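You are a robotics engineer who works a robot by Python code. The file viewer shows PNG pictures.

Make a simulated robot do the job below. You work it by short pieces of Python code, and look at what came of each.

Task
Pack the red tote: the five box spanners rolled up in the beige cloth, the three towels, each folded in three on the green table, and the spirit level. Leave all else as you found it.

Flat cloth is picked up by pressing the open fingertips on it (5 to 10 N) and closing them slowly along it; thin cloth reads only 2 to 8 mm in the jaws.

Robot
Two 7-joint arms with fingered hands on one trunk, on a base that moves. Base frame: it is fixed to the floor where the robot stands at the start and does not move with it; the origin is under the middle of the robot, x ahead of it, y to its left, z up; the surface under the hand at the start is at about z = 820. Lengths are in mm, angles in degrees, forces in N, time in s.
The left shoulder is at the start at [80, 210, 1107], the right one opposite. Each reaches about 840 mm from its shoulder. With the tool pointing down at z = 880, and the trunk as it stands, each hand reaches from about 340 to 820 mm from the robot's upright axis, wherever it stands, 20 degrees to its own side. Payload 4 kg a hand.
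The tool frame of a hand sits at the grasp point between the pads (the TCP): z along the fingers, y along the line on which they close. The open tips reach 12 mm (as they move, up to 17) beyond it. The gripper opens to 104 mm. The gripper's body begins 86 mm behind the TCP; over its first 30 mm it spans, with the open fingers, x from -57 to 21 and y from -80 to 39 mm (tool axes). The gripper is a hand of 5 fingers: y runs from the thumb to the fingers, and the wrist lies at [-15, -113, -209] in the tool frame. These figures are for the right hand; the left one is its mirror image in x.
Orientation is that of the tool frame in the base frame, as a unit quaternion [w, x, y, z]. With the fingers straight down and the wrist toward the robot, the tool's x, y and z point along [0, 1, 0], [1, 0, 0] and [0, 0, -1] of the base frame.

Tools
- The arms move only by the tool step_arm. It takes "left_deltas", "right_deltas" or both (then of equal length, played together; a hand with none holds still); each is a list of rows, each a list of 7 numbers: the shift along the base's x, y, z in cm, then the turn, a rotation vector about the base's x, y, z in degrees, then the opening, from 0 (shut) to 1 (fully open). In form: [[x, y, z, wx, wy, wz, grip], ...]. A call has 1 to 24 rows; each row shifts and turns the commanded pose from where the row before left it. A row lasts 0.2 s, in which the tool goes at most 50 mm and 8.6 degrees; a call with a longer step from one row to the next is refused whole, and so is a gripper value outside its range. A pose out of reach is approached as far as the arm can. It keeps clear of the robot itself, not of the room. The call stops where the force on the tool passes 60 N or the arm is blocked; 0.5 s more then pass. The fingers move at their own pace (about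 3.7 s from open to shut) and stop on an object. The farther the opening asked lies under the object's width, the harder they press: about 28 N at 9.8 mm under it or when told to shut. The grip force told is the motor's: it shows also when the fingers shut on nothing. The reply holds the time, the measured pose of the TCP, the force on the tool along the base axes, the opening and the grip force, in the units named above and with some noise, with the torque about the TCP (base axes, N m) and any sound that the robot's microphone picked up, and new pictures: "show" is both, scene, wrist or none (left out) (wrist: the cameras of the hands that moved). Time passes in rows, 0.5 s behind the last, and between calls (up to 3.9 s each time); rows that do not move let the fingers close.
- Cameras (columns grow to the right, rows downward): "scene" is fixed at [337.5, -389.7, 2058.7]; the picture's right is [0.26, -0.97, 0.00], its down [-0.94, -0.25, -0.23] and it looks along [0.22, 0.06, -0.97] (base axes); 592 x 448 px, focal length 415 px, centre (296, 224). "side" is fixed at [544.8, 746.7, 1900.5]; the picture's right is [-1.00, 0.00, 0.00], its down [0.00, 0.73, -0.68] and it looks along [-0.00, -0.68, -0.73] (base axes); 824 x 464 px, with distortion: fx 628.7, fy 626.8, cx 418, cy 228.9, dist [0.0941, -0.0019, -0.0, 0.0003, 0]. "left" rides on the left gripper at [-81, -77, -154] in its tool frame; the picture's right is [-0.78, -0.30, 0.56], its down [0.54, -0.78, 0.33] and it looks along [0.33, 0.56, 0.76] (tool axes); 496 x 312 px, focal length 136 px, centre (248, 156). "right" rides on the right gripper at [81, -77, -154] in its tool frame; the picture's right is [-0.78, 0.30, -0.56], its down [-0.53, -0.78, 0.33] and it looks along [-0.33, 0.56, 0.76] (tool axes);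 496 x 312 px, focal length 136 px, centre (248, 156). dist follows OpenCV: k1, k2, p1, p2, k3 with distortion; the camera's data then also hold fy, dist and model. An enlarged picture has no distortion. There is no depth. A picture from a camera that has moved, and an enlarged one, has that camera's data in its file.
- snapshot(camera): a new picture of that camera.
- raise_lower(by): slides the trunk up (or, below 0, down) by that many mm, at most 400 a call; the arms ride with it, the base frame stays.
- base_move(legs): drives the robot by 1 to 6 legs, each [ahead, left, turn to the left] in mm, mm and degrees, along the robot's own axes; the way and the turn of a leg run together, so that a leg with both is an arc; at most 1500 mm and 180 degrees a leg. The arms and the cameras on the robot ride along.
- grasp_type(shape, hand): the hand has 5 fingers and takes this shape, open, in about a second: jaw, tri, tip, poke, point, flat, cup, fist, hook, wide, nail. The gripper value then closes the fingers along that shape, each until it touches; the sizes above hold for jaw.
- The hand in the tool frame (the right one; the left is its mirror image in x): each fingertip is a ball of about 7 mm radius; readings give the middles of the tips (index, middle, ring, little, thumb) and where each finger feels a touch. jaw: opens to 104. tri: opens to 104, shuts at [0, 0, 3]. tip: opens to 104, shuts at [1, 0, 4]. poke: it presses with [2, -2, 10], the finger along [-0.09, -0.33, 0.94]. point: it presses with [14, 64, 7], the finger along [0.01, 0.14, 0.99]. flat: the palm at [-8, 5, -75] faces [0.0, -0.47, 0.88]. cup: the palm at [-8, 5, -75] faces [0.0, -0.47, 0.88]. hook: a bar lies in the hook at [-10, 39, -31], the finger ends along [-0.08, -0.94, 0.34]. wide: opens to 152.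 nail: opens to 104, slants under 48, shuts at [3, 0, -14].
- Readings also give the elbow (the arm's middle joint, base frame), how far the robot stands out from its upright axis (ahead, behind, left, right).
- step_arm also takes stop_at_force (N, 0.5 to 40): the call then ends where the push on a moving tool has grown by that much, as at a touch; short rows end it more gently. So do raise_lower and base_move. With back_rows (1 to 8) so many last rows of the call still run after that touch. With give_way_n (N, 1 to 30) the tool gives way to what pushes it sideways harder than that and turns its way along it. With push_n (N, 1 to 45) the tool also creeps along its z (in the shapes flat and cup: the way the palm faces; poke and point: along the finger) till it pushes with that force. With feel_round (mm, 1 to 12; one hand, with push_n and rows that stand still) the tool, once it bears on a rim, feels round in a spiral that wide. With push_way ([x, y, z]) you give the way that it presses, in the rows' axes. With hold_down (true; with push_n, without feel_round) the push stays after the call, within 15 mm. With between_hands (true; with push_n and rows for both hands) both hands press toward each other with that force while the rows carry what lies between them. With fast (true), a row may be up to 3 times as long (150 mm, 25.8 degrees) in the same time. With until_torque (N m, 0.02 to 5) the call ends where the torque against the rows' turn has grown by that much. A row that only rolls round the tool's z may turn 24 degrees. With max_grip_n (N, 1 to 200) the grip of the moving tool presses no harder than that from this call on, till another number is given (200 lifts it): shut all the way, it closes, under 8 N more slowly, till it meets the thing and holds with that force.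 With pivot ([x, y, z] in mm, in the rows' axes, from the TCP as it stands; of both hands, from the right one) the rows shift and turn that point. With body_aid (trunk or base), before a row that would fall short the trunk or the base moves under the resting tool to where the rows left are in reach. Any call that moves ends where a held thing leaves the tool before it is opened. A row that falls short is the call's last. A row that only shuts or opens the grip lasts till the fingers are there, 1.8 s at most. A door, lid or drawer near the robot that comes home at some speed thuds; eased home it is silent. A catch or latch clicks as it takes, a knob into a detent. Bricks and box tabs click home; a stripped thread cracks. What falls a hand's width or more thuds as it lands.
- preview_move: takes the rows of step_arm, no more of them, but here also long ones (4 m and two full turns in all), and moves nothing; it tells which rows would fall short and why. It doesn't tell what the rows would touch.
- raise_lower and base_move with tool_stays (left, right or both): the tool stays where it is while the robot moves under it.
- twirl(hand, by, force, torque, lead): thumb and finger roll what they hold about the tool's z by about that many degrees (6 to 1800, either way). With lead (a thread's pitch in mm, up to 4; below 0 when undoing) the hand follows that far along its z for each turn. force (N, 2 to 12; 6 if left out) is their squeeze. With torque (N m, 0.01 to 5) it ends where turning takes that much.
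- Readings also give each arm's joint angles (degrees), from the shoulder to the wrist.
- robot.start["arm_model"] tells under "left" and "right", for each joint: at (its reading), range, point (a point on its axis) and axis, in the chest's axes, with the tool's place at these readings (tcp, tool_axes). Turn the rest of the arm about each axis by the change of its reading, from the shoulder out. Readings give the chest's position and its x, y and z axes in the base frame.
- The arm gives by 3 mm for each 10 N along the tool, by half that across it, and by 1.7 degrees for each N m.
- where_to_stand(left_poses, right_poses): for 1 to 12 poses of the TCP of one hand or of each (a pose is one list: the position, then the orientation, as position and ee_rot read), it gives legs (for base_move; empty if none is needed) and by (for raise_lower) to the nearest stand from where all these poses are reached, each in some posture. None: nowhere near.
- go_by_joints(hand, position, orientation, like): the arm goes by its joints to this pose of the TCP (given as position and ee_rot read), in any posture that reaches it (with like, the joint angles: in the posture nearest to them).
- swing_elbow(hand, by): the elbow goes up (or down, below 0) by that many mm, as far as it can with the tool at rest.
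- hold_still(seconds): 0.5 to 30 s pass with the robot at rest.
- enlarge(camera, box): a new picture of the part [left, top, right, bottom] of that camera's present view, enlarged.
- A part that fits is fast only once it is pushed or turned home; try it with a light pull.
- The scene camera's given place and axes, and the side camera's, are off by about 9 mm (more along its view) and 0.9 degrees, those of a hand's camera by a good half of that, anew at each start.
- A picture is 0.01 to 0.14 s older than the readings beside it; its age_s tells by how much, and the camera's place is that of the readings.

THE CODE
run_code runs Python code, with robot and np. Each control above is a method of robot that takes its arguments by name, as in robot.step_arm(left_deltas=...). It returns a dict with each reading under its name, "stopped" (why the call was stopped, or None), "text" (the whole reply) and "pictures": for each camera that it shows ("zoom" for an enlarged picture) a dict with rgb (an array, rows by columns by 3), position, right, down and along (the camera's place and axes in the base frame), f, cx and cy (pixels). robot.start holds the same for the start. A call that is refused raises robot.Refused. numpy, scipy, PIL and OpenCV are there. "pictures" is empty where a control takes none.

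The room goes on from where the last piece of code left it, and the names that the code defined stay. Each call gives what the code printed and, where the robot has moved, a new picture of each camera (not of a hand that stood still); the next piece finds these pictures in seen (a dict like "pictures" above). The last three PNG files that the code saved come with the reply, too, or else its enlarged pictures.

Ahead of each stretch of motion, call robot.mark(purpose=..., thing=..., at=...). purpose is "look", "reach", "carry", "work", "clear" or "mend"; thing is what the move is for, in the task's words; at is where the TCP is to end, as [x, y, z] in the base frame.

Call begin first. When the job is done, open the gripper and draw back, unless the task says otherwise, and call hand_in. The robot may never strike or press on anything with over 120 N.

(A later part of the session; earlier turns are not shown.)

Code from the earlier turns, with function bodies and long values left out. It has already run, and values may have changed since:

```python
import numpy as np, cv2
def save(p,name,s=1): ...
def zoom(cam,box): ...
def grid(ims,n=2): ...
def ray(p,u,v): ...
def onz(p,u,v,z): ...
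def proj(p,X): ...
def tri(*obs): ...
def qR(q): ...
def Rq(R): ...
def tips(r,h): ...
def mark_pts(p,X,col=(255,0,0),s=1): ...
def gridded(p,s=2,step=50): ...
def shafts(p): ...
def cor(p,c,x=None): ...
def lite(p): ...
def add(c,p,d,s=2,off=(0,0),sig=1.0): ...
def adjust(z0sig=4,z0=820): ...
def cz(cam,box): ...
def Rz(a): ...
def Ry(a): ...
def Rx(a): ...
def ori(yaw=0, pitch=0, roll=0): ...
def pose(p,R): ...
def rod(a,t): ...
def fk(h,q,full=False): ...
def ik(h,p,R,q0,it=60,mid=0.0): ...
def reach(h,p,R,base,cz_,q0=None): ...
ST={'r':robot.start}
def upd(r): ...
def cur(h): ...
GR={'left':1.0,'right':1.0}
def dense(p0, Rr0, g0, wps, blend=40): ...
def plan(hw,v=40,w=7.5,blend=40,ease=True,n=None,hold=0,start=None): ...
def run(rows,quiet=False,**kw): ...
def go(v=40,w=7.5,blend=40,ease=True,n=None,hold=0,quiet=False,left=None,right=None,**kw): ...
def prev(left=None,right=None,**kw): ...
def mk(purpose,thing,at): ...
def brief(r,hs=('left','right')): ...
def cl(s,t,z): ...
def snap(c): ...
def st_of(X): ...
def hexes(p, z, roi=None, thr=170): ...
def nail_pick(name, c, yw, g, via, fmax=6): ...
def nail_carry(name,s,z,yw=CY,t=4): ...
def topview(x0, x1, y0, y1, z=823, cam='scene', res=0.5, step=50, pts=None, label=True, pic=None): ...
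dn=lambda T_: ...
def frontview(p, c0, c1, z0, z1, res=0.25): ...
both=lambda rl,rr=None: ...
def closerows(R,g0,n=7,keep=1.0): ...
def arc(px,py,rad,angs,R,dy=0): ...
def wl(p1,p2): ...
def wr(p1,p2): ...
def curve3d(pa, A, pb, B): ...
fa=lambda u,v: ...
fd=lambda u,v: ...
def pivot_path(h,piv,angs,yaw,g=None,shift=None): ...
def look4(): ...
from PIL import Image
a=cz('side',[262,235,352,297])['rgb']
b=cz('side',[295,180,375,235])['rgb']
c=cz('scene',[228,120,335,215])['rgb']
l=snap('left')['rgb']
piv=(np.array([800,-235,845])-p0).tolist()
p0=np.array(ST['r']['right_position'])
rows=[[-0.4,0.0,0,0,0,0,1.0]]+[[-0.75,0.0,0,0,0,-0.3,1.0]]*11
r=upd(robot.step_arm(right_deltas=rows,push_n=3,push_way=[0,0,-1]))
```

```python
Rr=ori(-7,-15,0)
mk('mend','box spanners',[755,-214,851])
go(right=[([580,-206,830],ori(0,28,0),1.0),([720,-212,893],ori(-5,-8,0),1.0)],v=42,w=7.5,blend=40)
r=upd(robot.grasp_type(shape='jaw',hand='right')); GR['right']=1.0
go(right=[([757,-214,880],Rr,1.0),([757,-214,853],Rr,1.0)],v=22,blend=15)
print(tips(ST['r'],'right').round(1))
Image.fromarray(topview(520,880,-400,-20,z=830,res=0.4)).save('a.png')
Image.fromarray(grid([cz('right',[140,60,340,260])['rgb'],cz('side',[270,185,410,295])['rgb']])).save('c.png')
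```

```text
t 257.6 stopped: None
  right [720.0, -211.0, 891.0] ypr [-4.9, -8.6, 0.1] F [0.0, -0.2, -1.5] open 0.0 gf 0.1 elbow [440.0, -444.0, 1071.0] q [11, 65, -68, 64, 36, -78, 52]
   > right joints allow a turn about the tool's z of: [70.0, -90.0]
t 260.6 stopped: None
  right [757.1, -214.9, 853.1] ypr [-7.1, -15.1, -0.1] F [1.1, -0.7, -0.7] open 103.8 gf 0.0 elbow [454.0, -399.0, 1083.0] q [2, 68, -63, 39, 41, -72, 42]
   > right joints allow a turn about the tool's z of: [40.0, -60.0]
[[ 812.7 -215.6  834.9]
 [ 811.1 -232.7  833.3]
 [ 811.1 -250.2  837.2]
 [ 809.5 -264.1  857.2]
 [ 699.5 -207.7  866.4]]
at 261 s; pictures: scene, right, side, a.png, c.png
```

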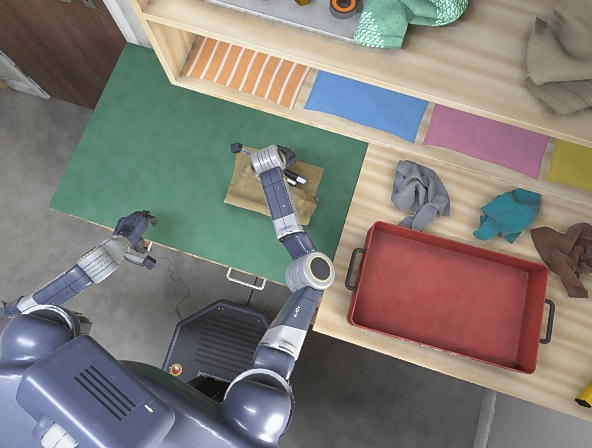

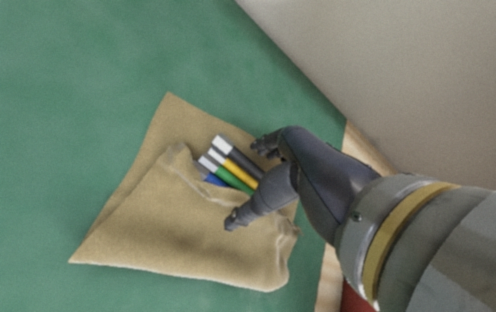

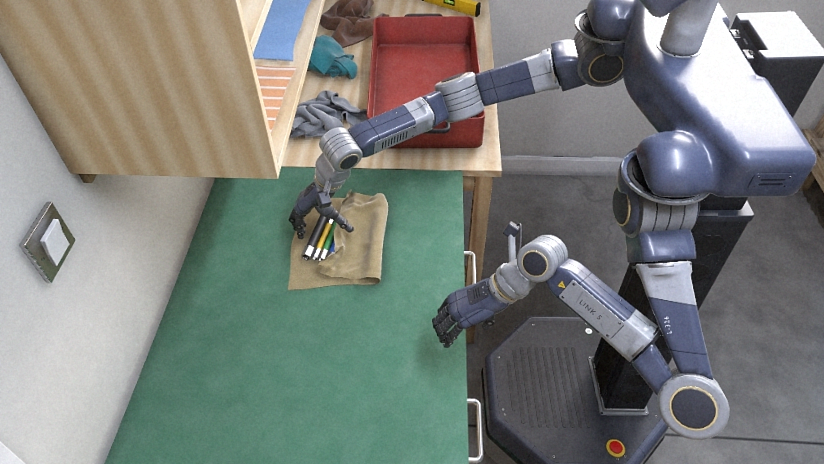

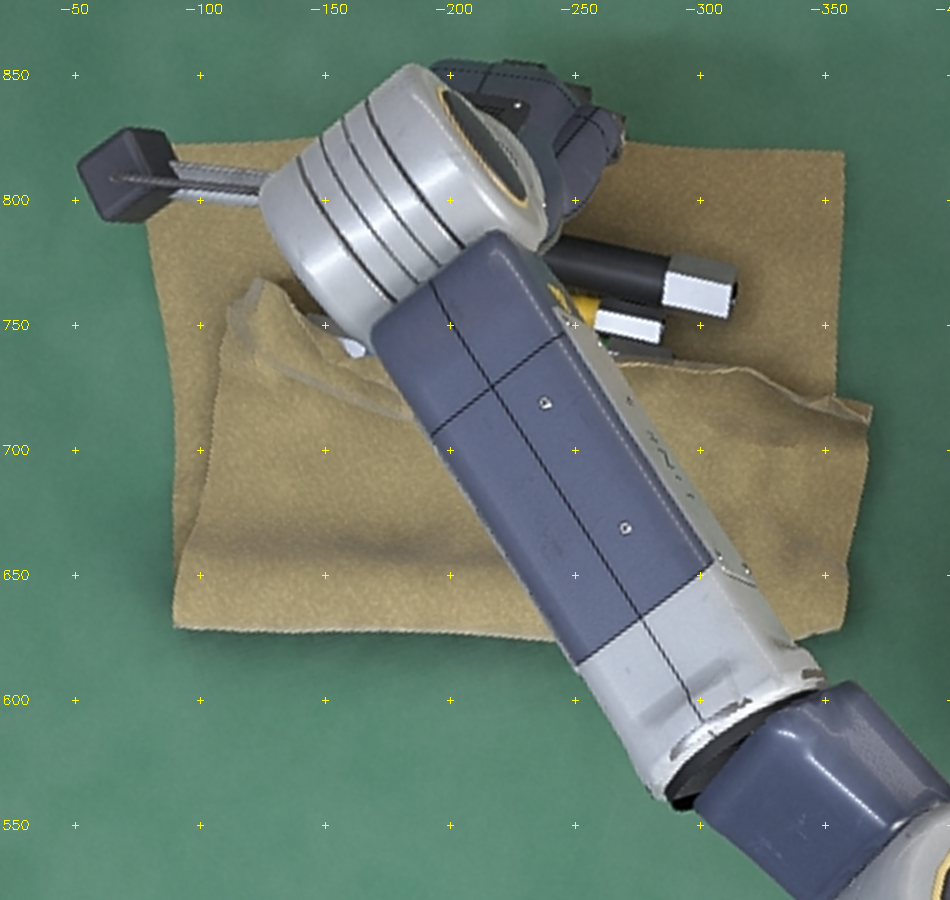

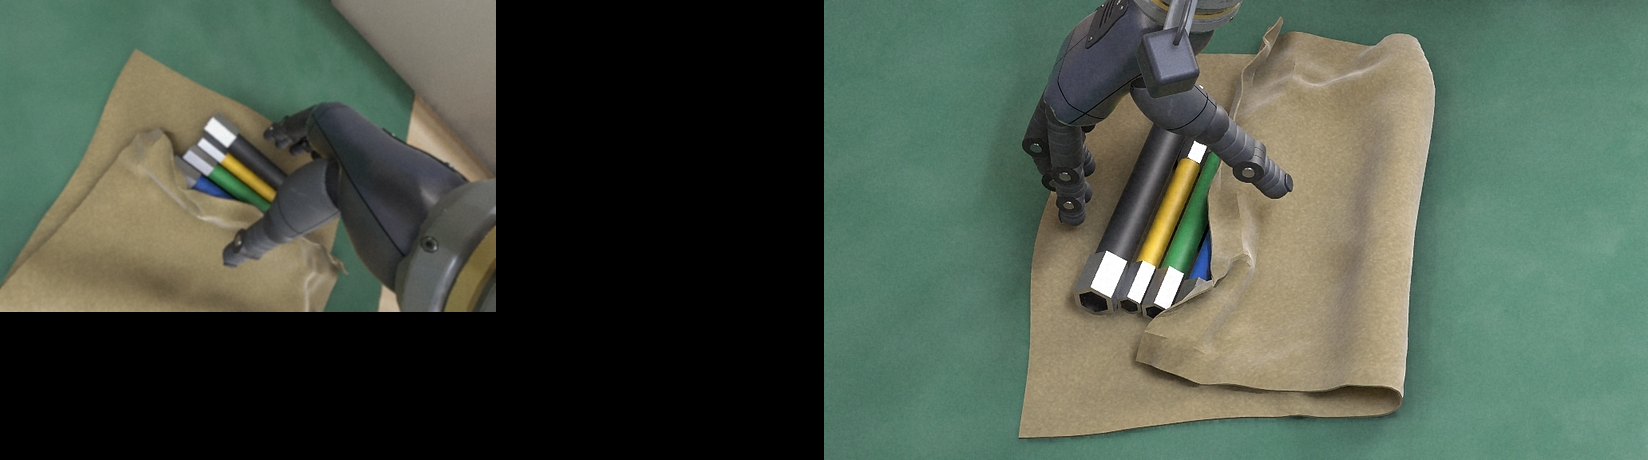

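```python
mk('mend','box spanners',[672,-214,851])
go(right=[([745,-214,851],Rr,1.0),([672,-216,851],ori(1,-15,0),1.0)],v=7,blend=5)
print(tips(ST['r'],'right').round(1))
Image.fromarray(topview(520,880,-400,-20,z=830,res=0.4)).save('a.png')
Image.fromarray(grid([cz('right',[140,60,340,260])['rgb'],cz('side',[270,185,410,295])['rgb']])).save('c.png')
```

```text
t 263.9 stopped: None
  right [671.8, -216.2, 851.3] ypr [0.9, -14.8, 0.3] F [2.8, -0.9, -0.4] open 103.0 gf 0.1 elbow [418.0, -459.0, 1042.0] q [16, 59, -69, 69, 38, -80, 46]
   > right_touch: [[6.0, 51.4, 6.2], -, -, -, -]
   > right joints allow a turn about the tool's z of: [80.0, -90.0]
[[ 725.1 -209.6  833.6]
 [ 727.8 -226.2  831.7]
 [ 730.2 -243.6  835.5]
 [ 730.4 -257.8  855.4]
 [ 613.7 -217.1  864.3]]
at 264 s; pictures: scene, right, side, a.png, c.png
```

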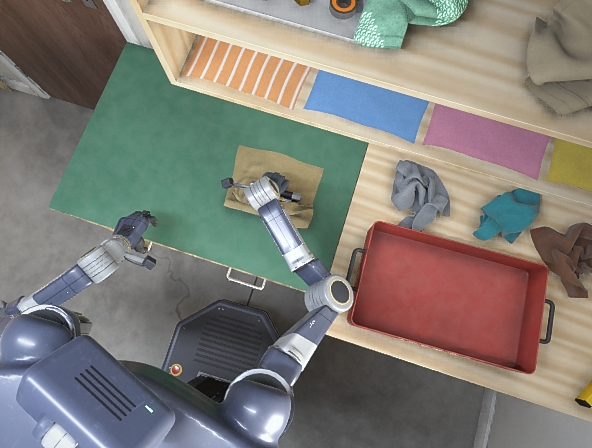

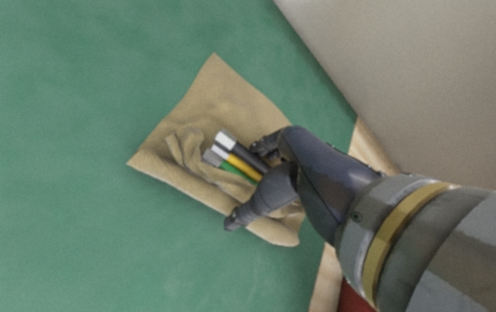

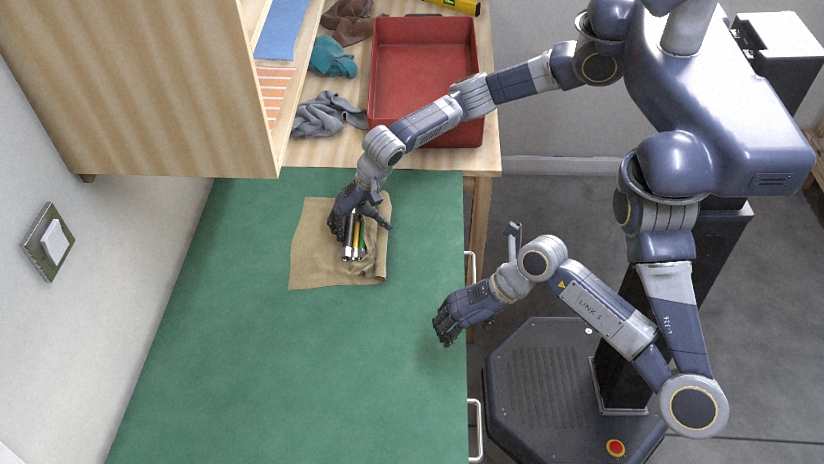

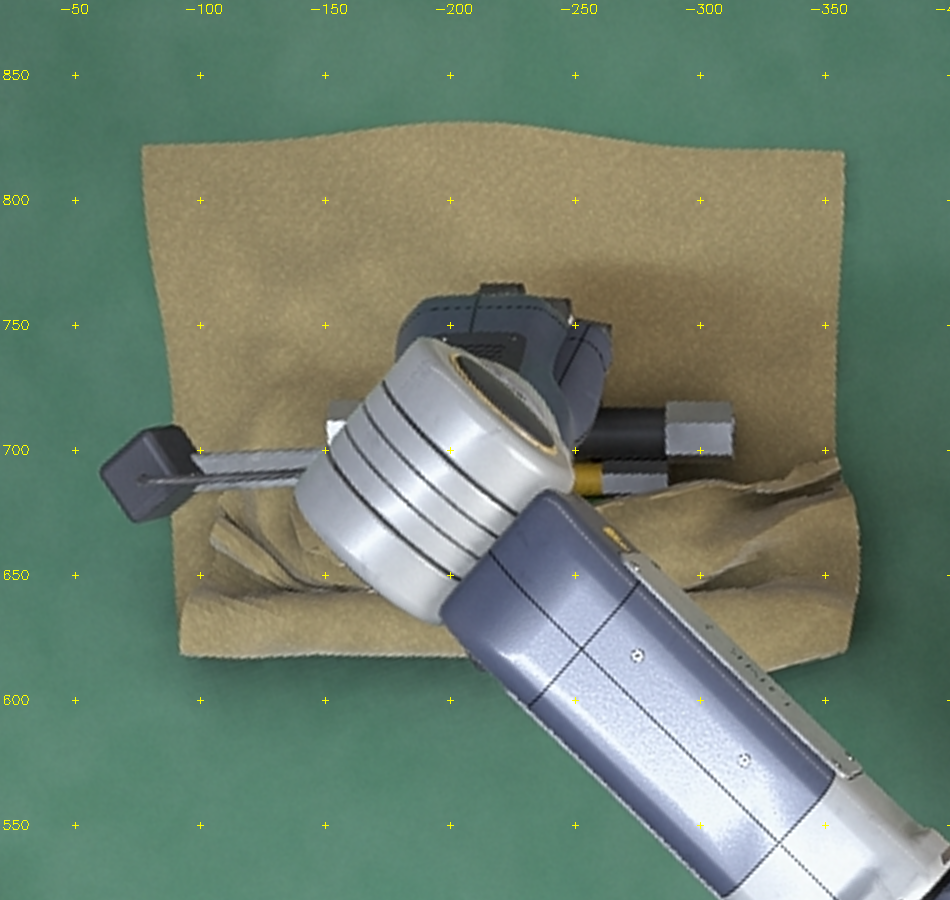

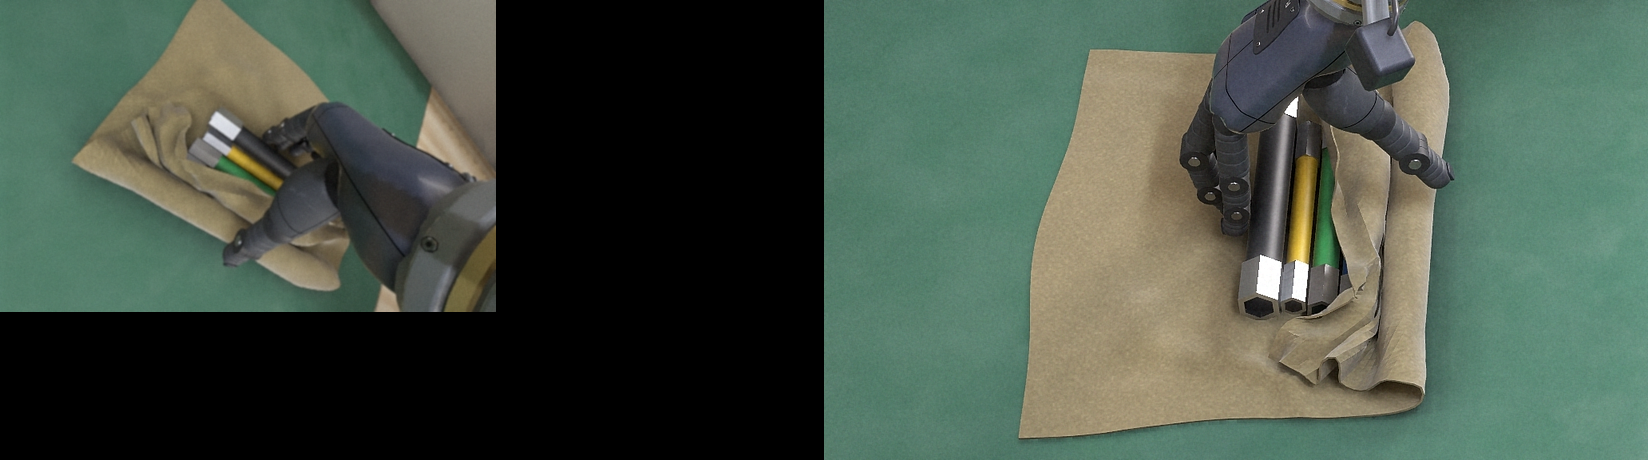

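```python
mk('mend','box spanners',[622,-216,851])
go(right=[([622,-216,851],ori(0,-15,0),1.0)],v=7,blend=5)
print(tips(ST['r'],'right').round(1))
Image.fromarray(topview(500,860,-400,-20,z=830,res=0.4)).save('a.png')
Image.fromarray(grid([cz('right',[140,60,340,260])['rgb'],cz('side',[320,185,430,295])['rgb']])).save('c.png')
```

```text
t 266.0 stopped: None
  right [622.8, -216.2, 851.3] ypr [0.4, -14.9, -0.1] F [3.5, -1.0, 0.0] open 101.4 gf 0.1 elbow [398.0, -475.0, 1025.0] q [21, 54, -73, 82, 34, -85, 52]
   > right_touch: [[6.7, 52.8, 6.3], [-11.0, 52.9, 5.8], -, -, -]
   > right joints allow a turn about the tool's z of: [100.0, -120.0]
[[ 678.  -209.   833.2]
 [ 678.7 -226.7  831.7]
 [ 681.  -244.1  835.6]
 [ 681.2 -258.2  855.6]
 [ 564.7 -216.6  864.4]]
at 266 s; pictures: scene, right, side, a.png, c.png
```

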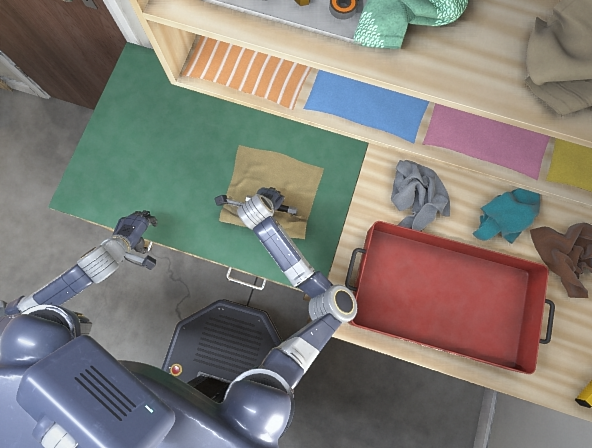

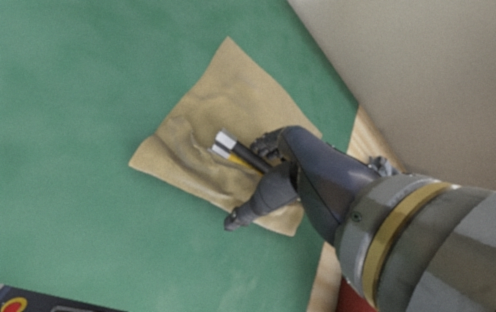

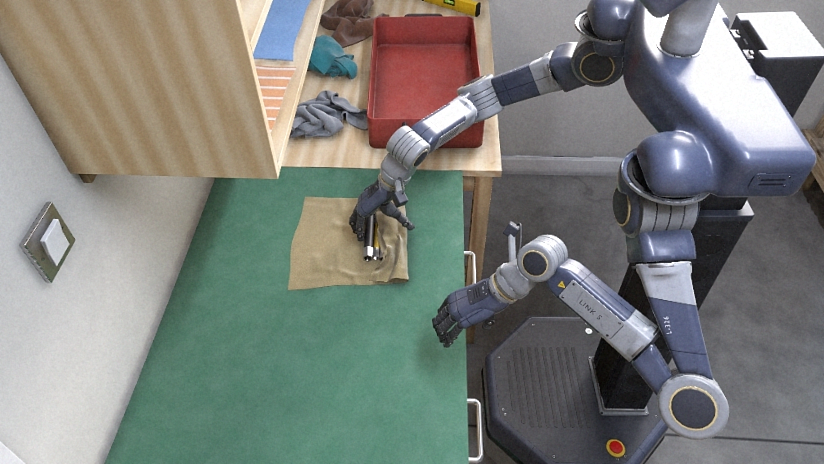

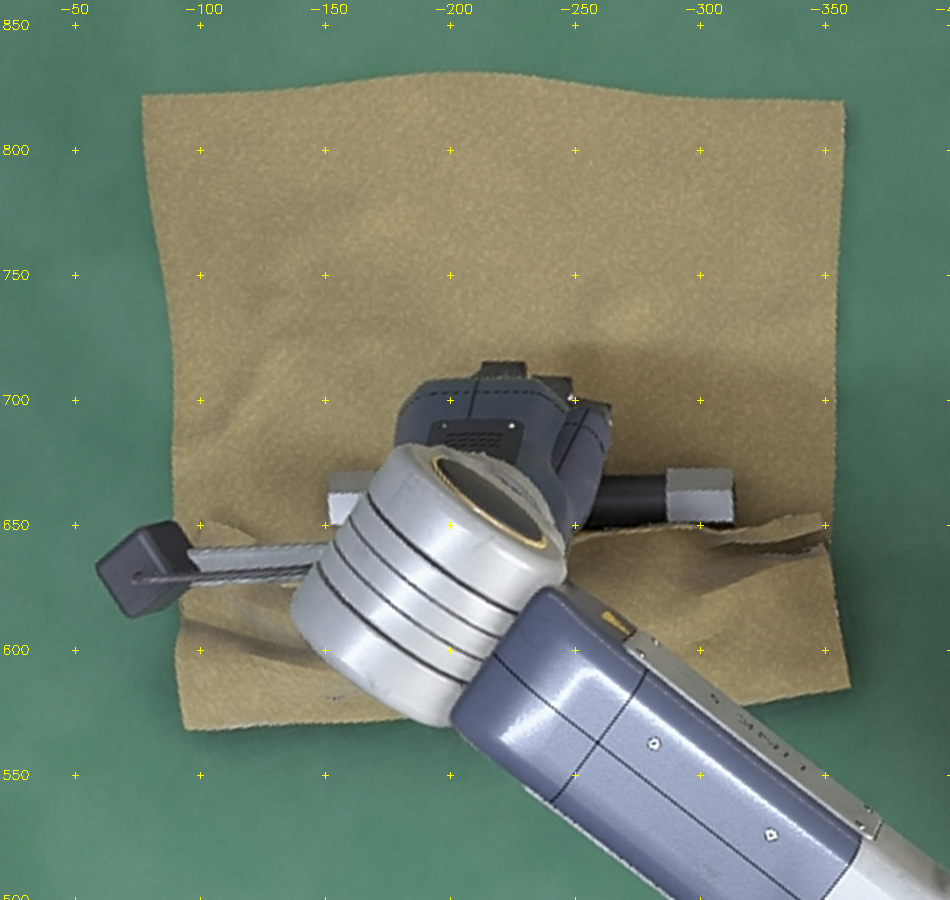

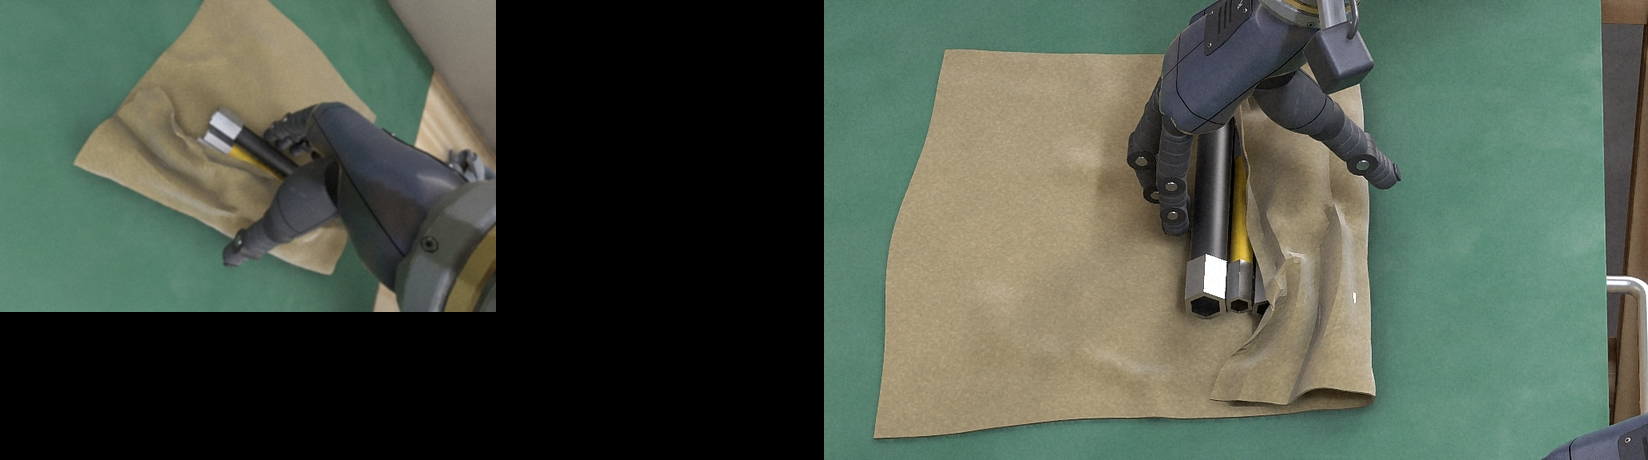

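```python
mk('mend','box spanners',[612,-216,851])
go(right=[([612,-216,851],ori(0,-15,0),1.0)],v=6,blend=5,quiet=True)
RL=ori(-9,-4,0); RR=ori(9,-4,0)
# fingertips 25 mm ahead of the TCP at opening 0.36
pl=np.array([808.0,-116,841]); pr=np.array([806.0,-319,841])
prev(left=[(pl,RL,0.36)],right=[(pr,RR,0.36)])
mk('reach','beige cloth',pr)
go(left=[([490,65,900],ori(4,0,0),0.55),([620,30,900],ori(-3,-2,0),0.45),(pl+[-8,8,38],RL,0.36),(pl,RL,0.36)],
   right=[([626,-220,880],ori(0,-13,0),0.9),([700,-285,895],ori(6,-8,0),0.6),(pr+[-8,0,38],RR,0.36),(pr,RR,0.36)],v=32,blend=20,hold=2)
r=ST['r']; print(tips(r,'left').round(1)); print(tips(r,'right').round(1))
Image.fromarray(topview(520,880,-400,-20,z=825,res=0.4)).save('a.png')
Image.fromarray(grid([cz('right',[190,90,310,210])['rgb'],cz('left',[186,90,306,210])['rgb'],cz('side',[260,185,420,295])['rgb']])).save('c.png')
```

```text
12 rows: every row is in reach
left fingertips at the last pose, as now bent (base frame): [[844.0, -128.0, 834.0], [847.0, -111.0, 834.0], [850.0, -94.0, 837.0], [856.0, -80.0, 850.0], [769.0, -110.0, 840.0]]
right fingertips at the last pose, as now bent (base frame): [[851.0, -307.0, 830.0], [865.0, -321.0, 831.0], [869.0, -337.0, 835.0], [868.0, -353.0, 855.0], [748.0, -328.0, 842.0]]
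t 272.3 stopped: None
  left [807.4, -116.4, 841.0] ypr [-9.0, -4.0, 0.3] F [0.8, -0.4, 0.7] open 38.2 gf 0.0 elbow [456.0, 74.0, 1087.0] q [2, 68, -68, 33, 47, -52, 26]
  right [806.1, -318.3, 839.8] ypr [8.7, -4.6, -0.1] F [-0.6, -0.3, 0.1] open 37.1 gf 0.0 elbow [431.0, -463.0, 1066.0] q [16, 64, -63, 41, 46, -55, 13]
   > left_mean force: [1.07, -0.23, 0.48]
   > right_mean force: [0.52, 0.0, -0.61]
   > left joints allow a turn about the tool's z of: [40.0, -40.0]
   > right joints allow a turn about the tool's z of: [60.0, -40.0]
[[ 829.8 -125.9  834.4]
 [ 834.5 -110.1  835.9]
 [ 836.8  -93.6  838.1]
 [ 842.8  -78.6  851.2]
 [ 781.8 -112.1  840.2]]
[[ 829.8 -308.1  833.5]
 [ 832.6 -325.   834.2]
 [ 836.4 -343.   837.3]
 [ 842.1 -355.9  849.2]
 [ 779.5 -322.2  838.1]]
at 272 s; pictures: scene, right, left, side, a.png, c.png
```

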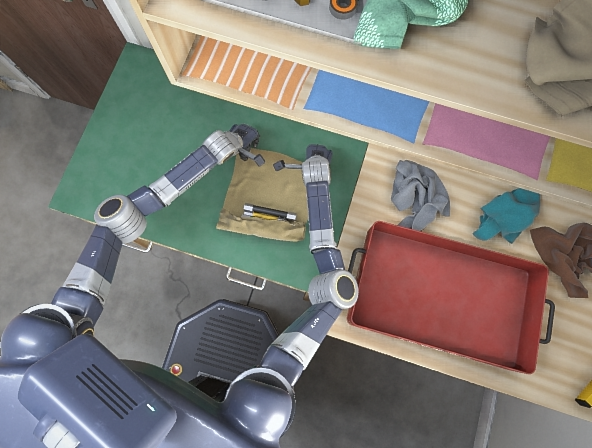

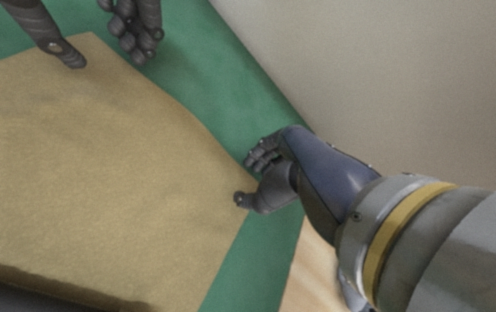

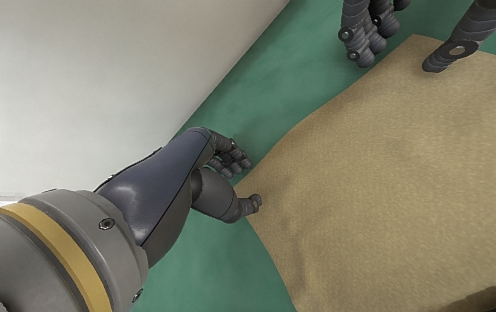

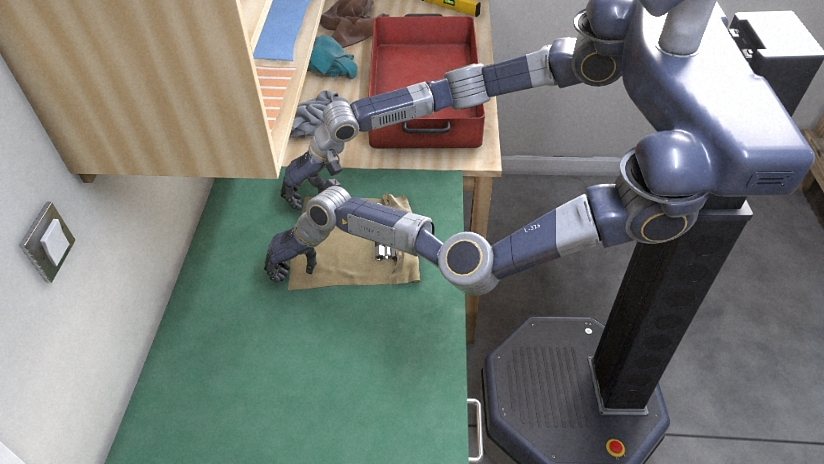

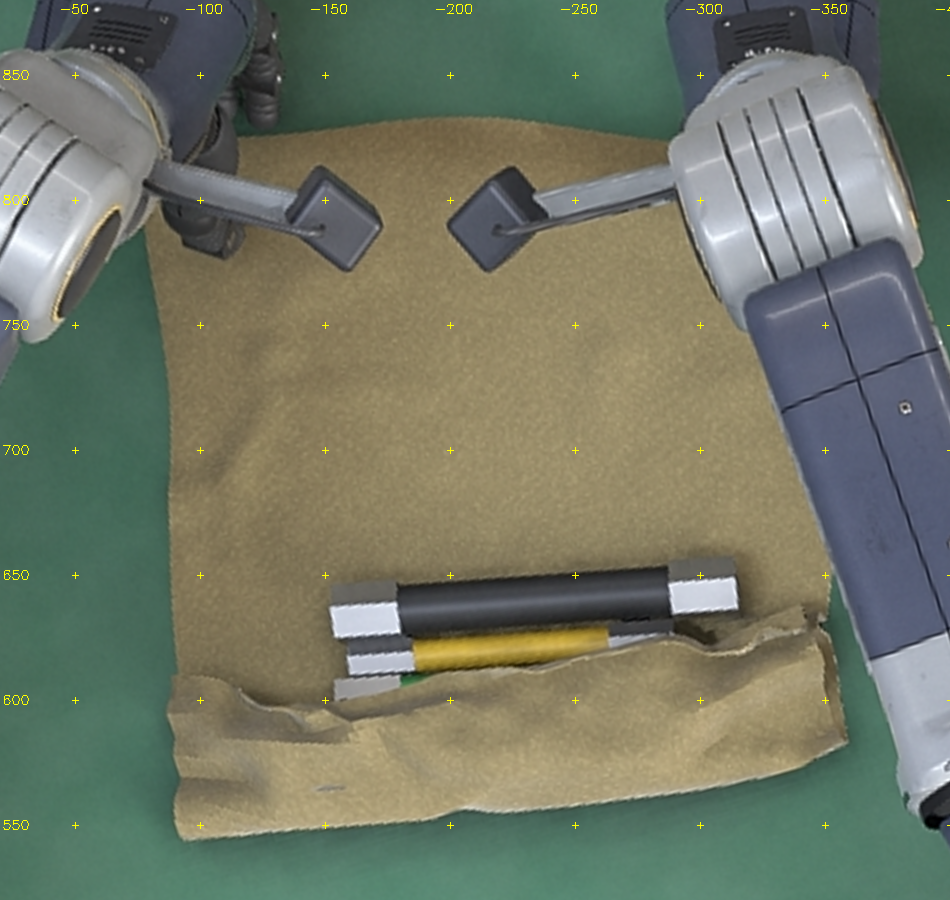

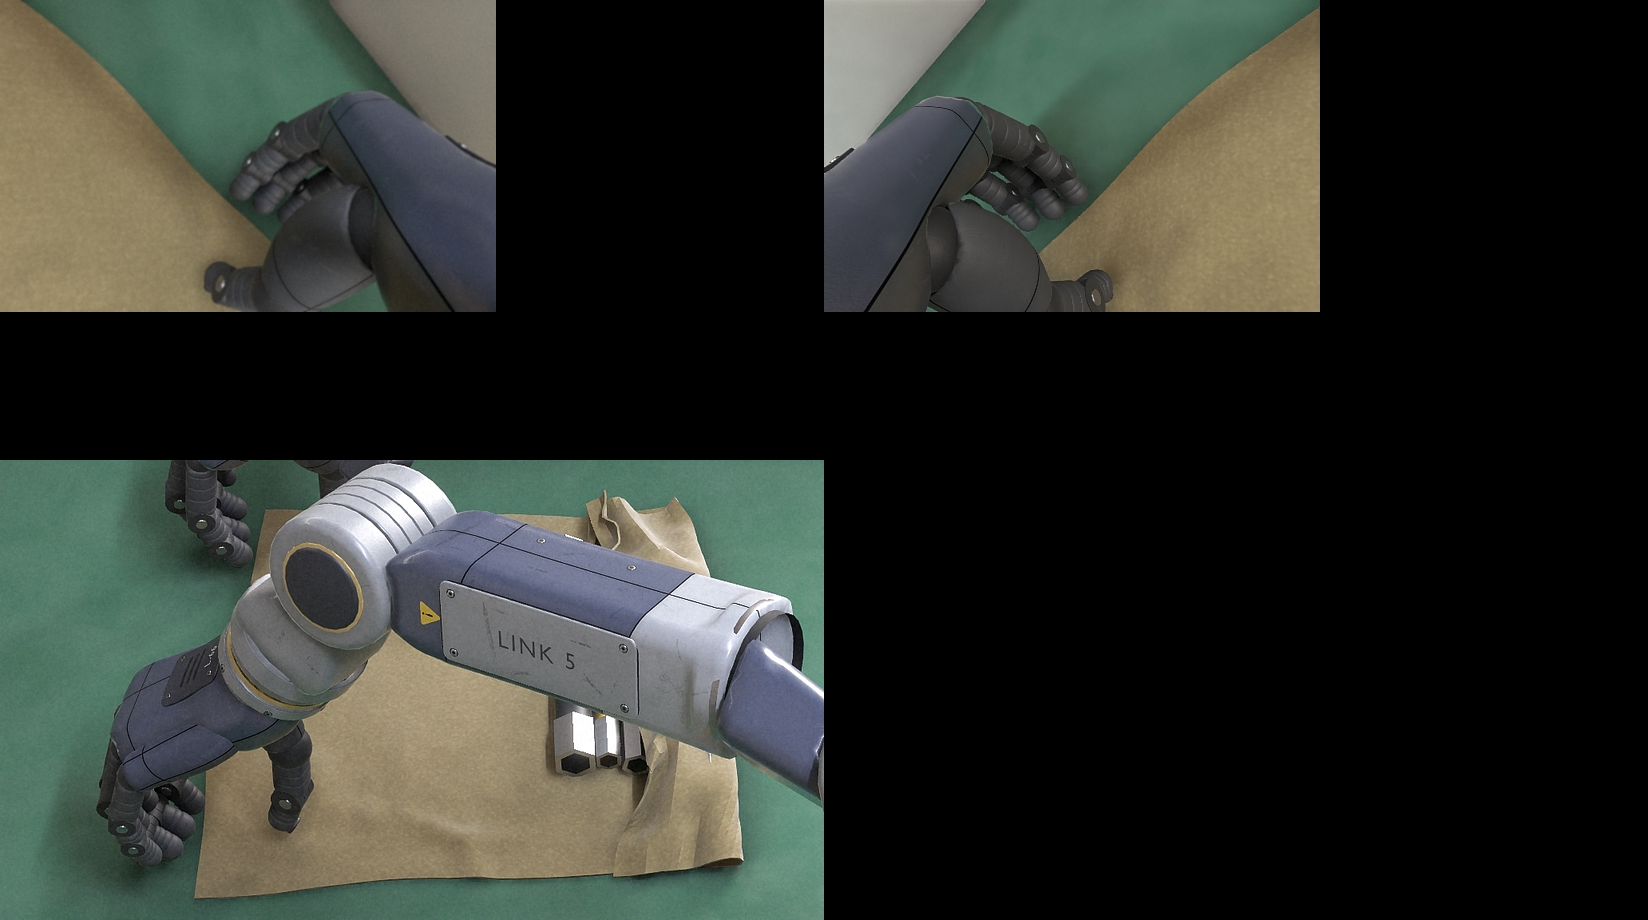

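```python
mk('reach','beige cloth',[783,-319,834])
rows=[[0,0,-0.3,0,0,0,0.36],[0,0,-0.25,0,0,0,0.36],[0,0,0,0,0,0,0.36],[0,0,0,0,0,0,0.36]]+[[-0.4,0,0,0,0,0,0.36]]*6
r=upd(robot.step_arm(left_deltas=rows,right_deltas=rows,push_n=3,push_way=[0,0,-1],max_grip_n=15)); brief(r)
print(tips(r,'left').round(1)); print(tips(r,'right').round(1))
def lookp(sb=[260,185,420,295]):
    Image.fromarray(grid([cz('right',[190,90,310,210])['rgb'],cz('left',[186,90,306,210])['rgb'],cz('side',sb)['rgb']])).save('c.png')
lookp([260,185,350,295])
```

```text
t 274.8 stopped: None
  left [784.2, -116.5, 834.2] ypr [-8.8, -3.6, 0.0] F [2.1, -1.6, 4.0] open 38.4 gf 0.0 elbow [445.0, 95.0, 1072.0] q [6, 65, -70, 43, 42, -54, 31]
  right [784.3, -318.3, 834.4] ypr [8.7, -3.9, -0.0] F [3.1, 0.4, 3.2] open 37.2 gf 0.1 elbow [415.0, -479.0, 1049.0] q [20, 60, -64, 50, 42, -56, 17]
   > left_touch: [[-9.8, 28.1, 12.2], -, -, -, -]
   > right_touch: [[10.2, 26.2, 11.8], -, -, -, -]
   > left joints allow a turn about the tool's z of: [50.0, -50.0]
   > right joints allow a turn about the tool's z of: [70.0, -50.0]
[[ 808.8 -125.7  829.1]
 [ 811.4 -110.1  829.3]
 [ 813.5  -93.6  831.4]
 [ 819.4  -78.6  844.4]
 [ 758.6 -112.3  833.2]]
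[[ 808.1 -308.1  828.4]
 [ 810.9 -325.   829.1]
 [ 814.6 -343.   832.2]
 [ 820.2 -355.9  844.2]
 [ 757.7 -322.2  832.3]]
at 275 s; pictures: scene, right, left, side, c.png
```

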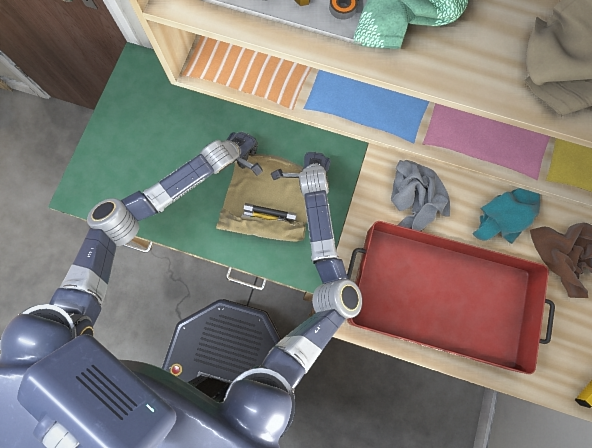

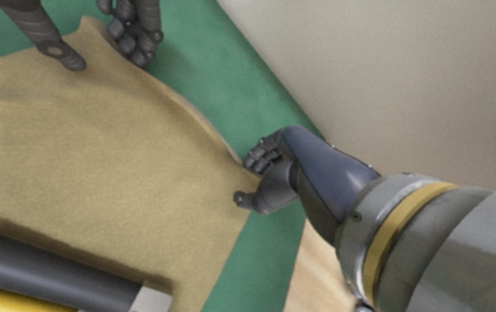

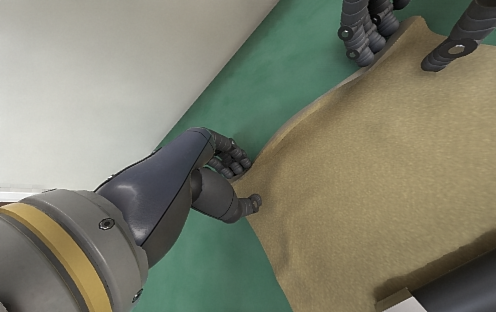

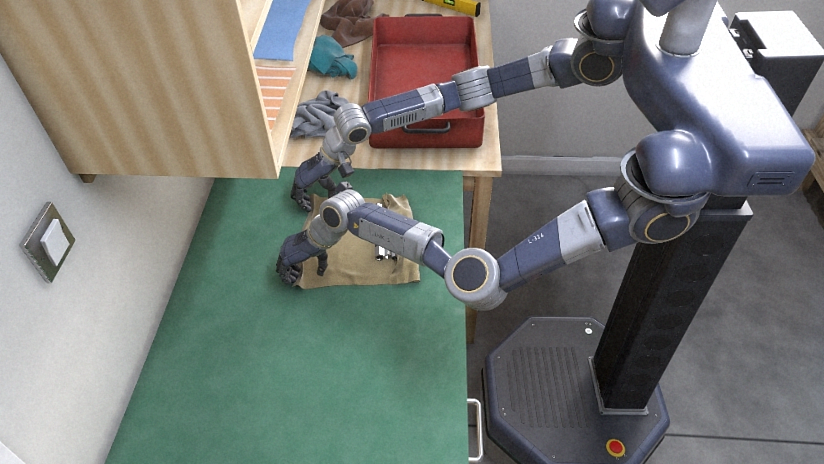

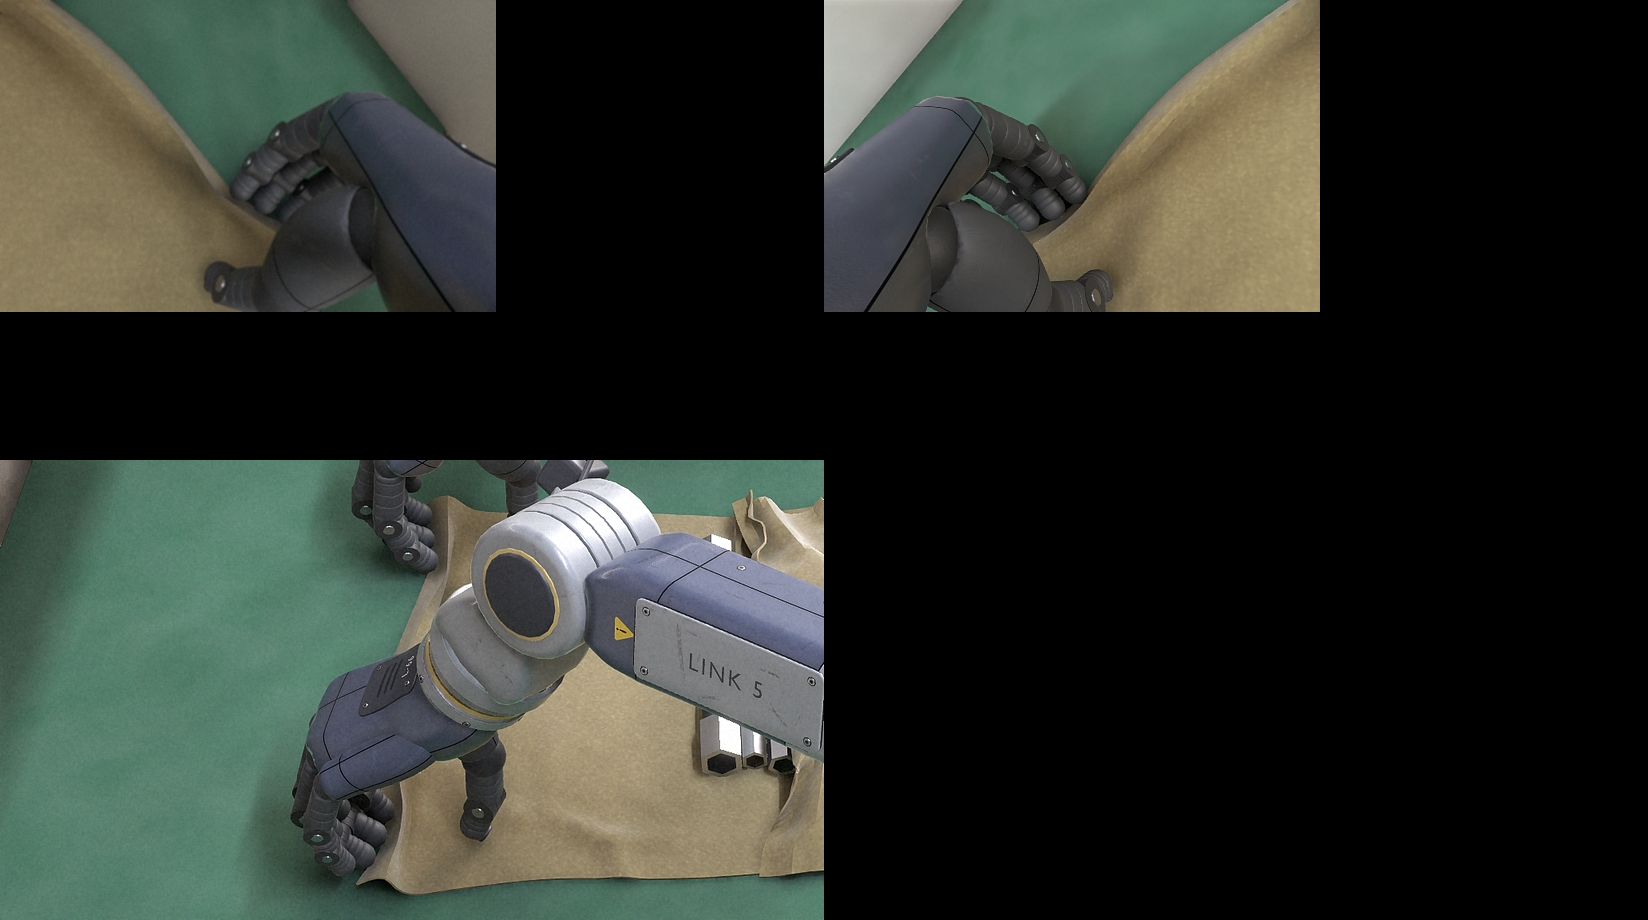

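```python
gs=np.linspace(0.36,0,8)[1:]
rows=[[0,0,-0.012,0,-0.25,0,float(g)] for g in gs]+[[0,0,0,0,0,0,0.0]]*3
r=upd(robot.step_arm(left_deltas=rows,right_deltas=rows,max_grip_n=15)); GR['left']=GR['right']=0.0; brief(r)
mk('work','beige cloth',[770,-319,875])
go(left=[([778,-116.5,872],ori(-9,-2,0),0.0)],right=[([778,-318.3,872],ori(9,-2,0),0.0)],v=10)
lookp([260,185,380,295])
```

```text
t 277.3 stopped: None
  left [783.3, -116.3, 832.9] ypr [-8.9, -2.4, 0.4] F [0.7, -1.6, 2.6] open 6.8 gf 14.8 elbow [443.0, 99.0, 1068.0] q [7, 64, -71, 45, 40, -54, 33]
  right [781.8, -318.5, 833.0] ypr [8.8, -2.5, -0.3] F [0.6, -1.8, 2.5] open 7.6 gf 15.1 elbow [409.0, -482.0, 1044.0] q [22, 59, -65, 52, 40, -55, 18]
   > left_mean force: [0.79, -1.68, 2.1]
   > right_mean force: [0.73, -1.59, 1.36]
   > right_touch: [[9.6, 10.9, 11.7], -, -, -, -]
   > left joints allow a turn about the tool's z of: [50.0, -50.0]
   > right joints allow a turn about the tool's z of: [70.0, -50.0]
t 279.1 stopped: None
  left [777.7, -116.6, 870.4] ypr [-8.9, -1.9, 0.3] F [1.3, -2.4, -0.7] open 3.2 gf 14.8 elbow [444.0, 112.0, 1076.0] q [10, 66, -70, 52, 40, -60, 34]
  right [778.0, -318.6, 870.0] ypr [9.2, -2.3, 0.3] F [0.0, 0.7, -1.5] open 4.1 gf 15.4 elbow [410.0, -492.0, 1052.0] q [24, 61, -63, 57, 41, -61, 18]
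   > left joints allow a turn about the tool's z of: [60.0, -60.0]
   > right joints allow a turn about the tool's z of: [80.0, -60.0]
at 279 s; pictures: scene, right, left, side, c.png
```

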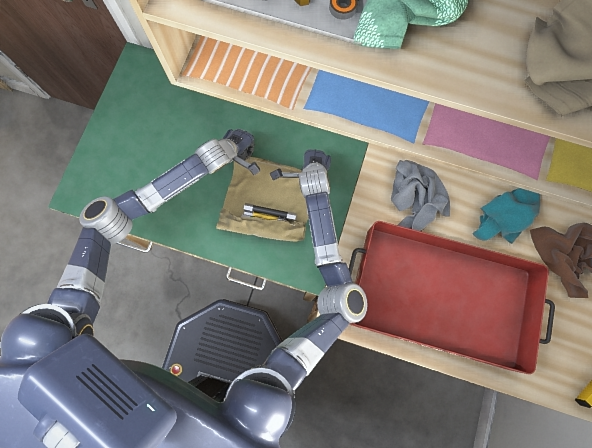

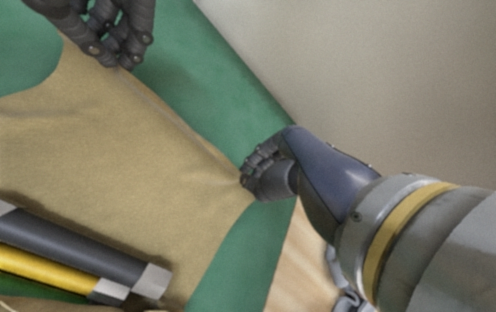

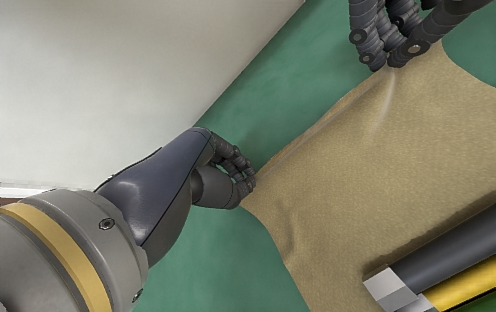

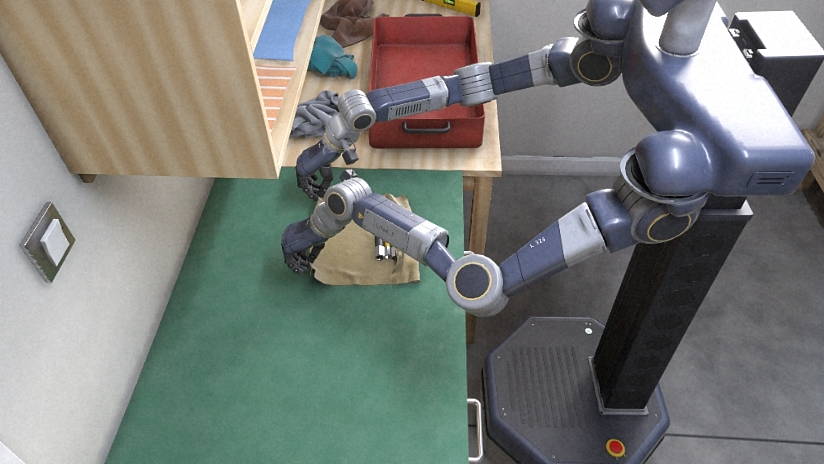

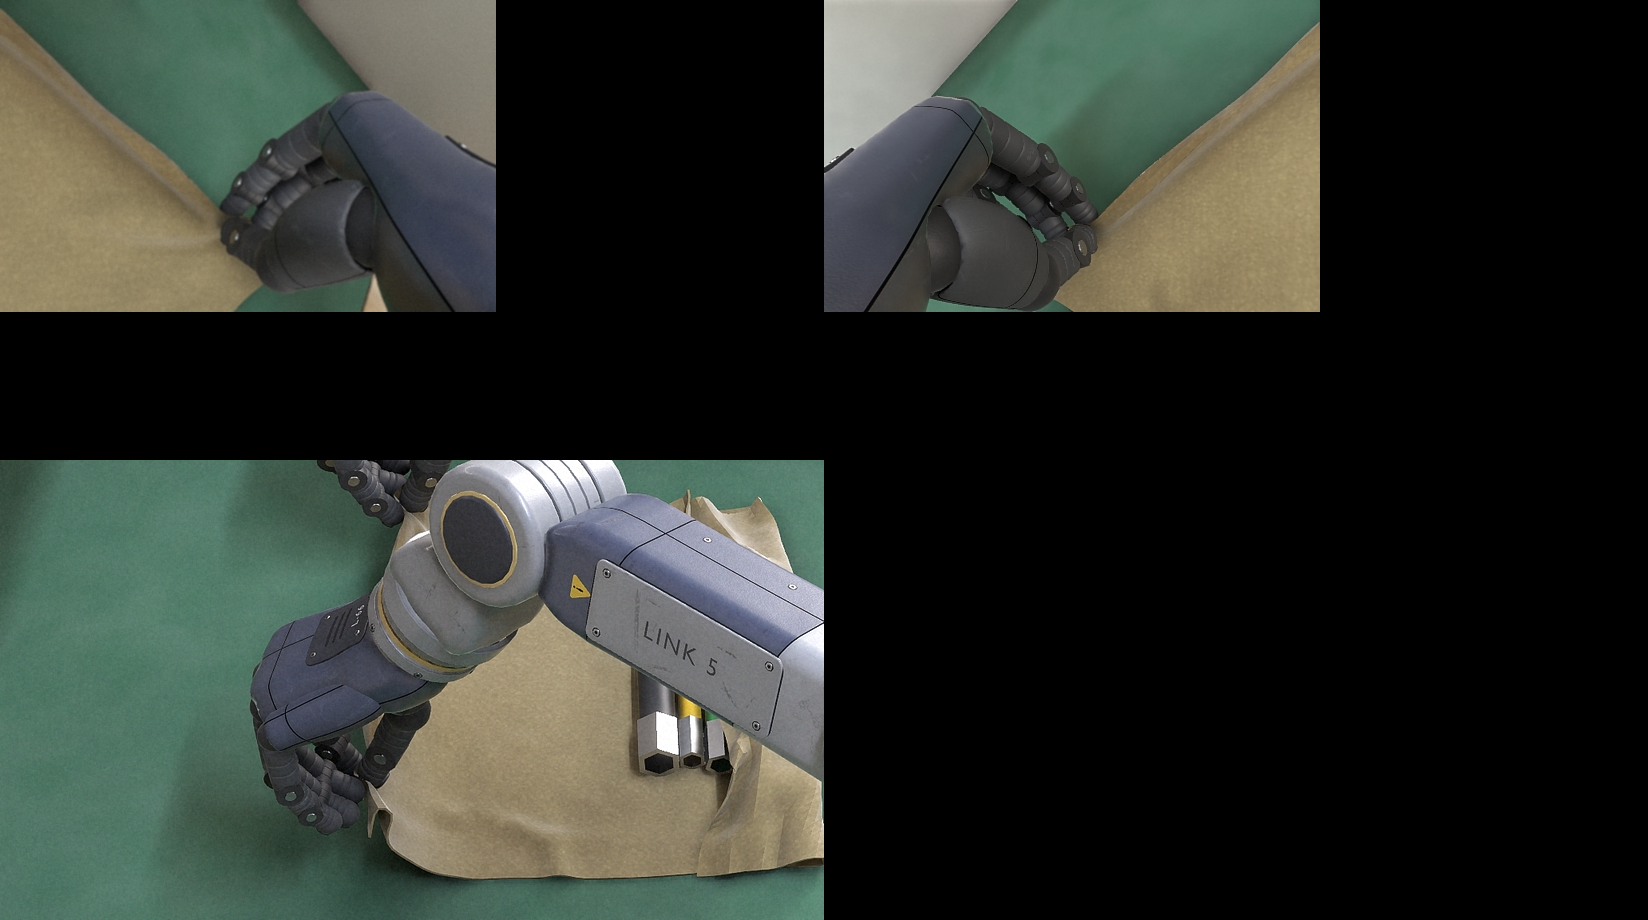

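```python
RL=ori(-9,0,0); RR=ori(9,0,0)
L=[([720,-116.5,918],ori(-9,-1,0),0.0),([610,-116,922],RL,0.0),([530,-115,885],RL,0.0),([507,-114,858],RL,0.0)]
Rg=[([724,-318.5,918],ori(9,-1,0),0.0),([622,-318,922],RR,0.0),([550,-317,885],RR,0.0),([528,-316,858],RR,0.0)]
prev(left=L,right=Rg)
mk('work','beige cloth',[528,-316,858])
go(left=L,right=Rg,v=22,blend=35)
Image.fromarray(topview(440,800,-400,-20,z=835,res=0.4)).save('a.png')
lookp([350,185,470,295])
```

```text
9 rows: every row is in reach
left fingertips at the last pose, as now bent (base frame): [[516.0, -122.0, 854.0], [514.0, -104.0, 855.0], [515.0, -87.0, 858.0], [520.0, -72.0, 870.0], [504.0, -115.0, 858.0]]
right fingertips at the last pose, as now bent (base frame): [[537.0, -307.0, 854.0], [536.0, -326.0, 856.0], [536.0, -342.0, 858.0], [541.0, -357.0, 870.0], [526.0, -314.0, 858.0]]
t 283.5 stopped: None
  left [507.7, -113.2, 857.7] ypr [-9.1, -0.1, -0.2] F [2.9, -1.3, 0.6] open 3.2 gf 15.0 elbow [327.0, 204.0, 994.0] q [42, 45, -100, 116, 12, -84, 63]
  right [528.2, -316.2, 857.1] ypr [9.0, -0.0, 0.0] F [-0.4, -0.8, 0.3] open 4.0 gf 15.2 elbow [212.0, -538.9, 956.0] q [72, 34, -99, 118, 16, -76, 31]
   > left joints allow a turn about the tool's z of: [230.0, -40.0]
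   > right joints allow a turn about the tool's z of: [60.0, -220.0]
at 283 s; pictures: scene, right, left, side, a.png, c.png
```

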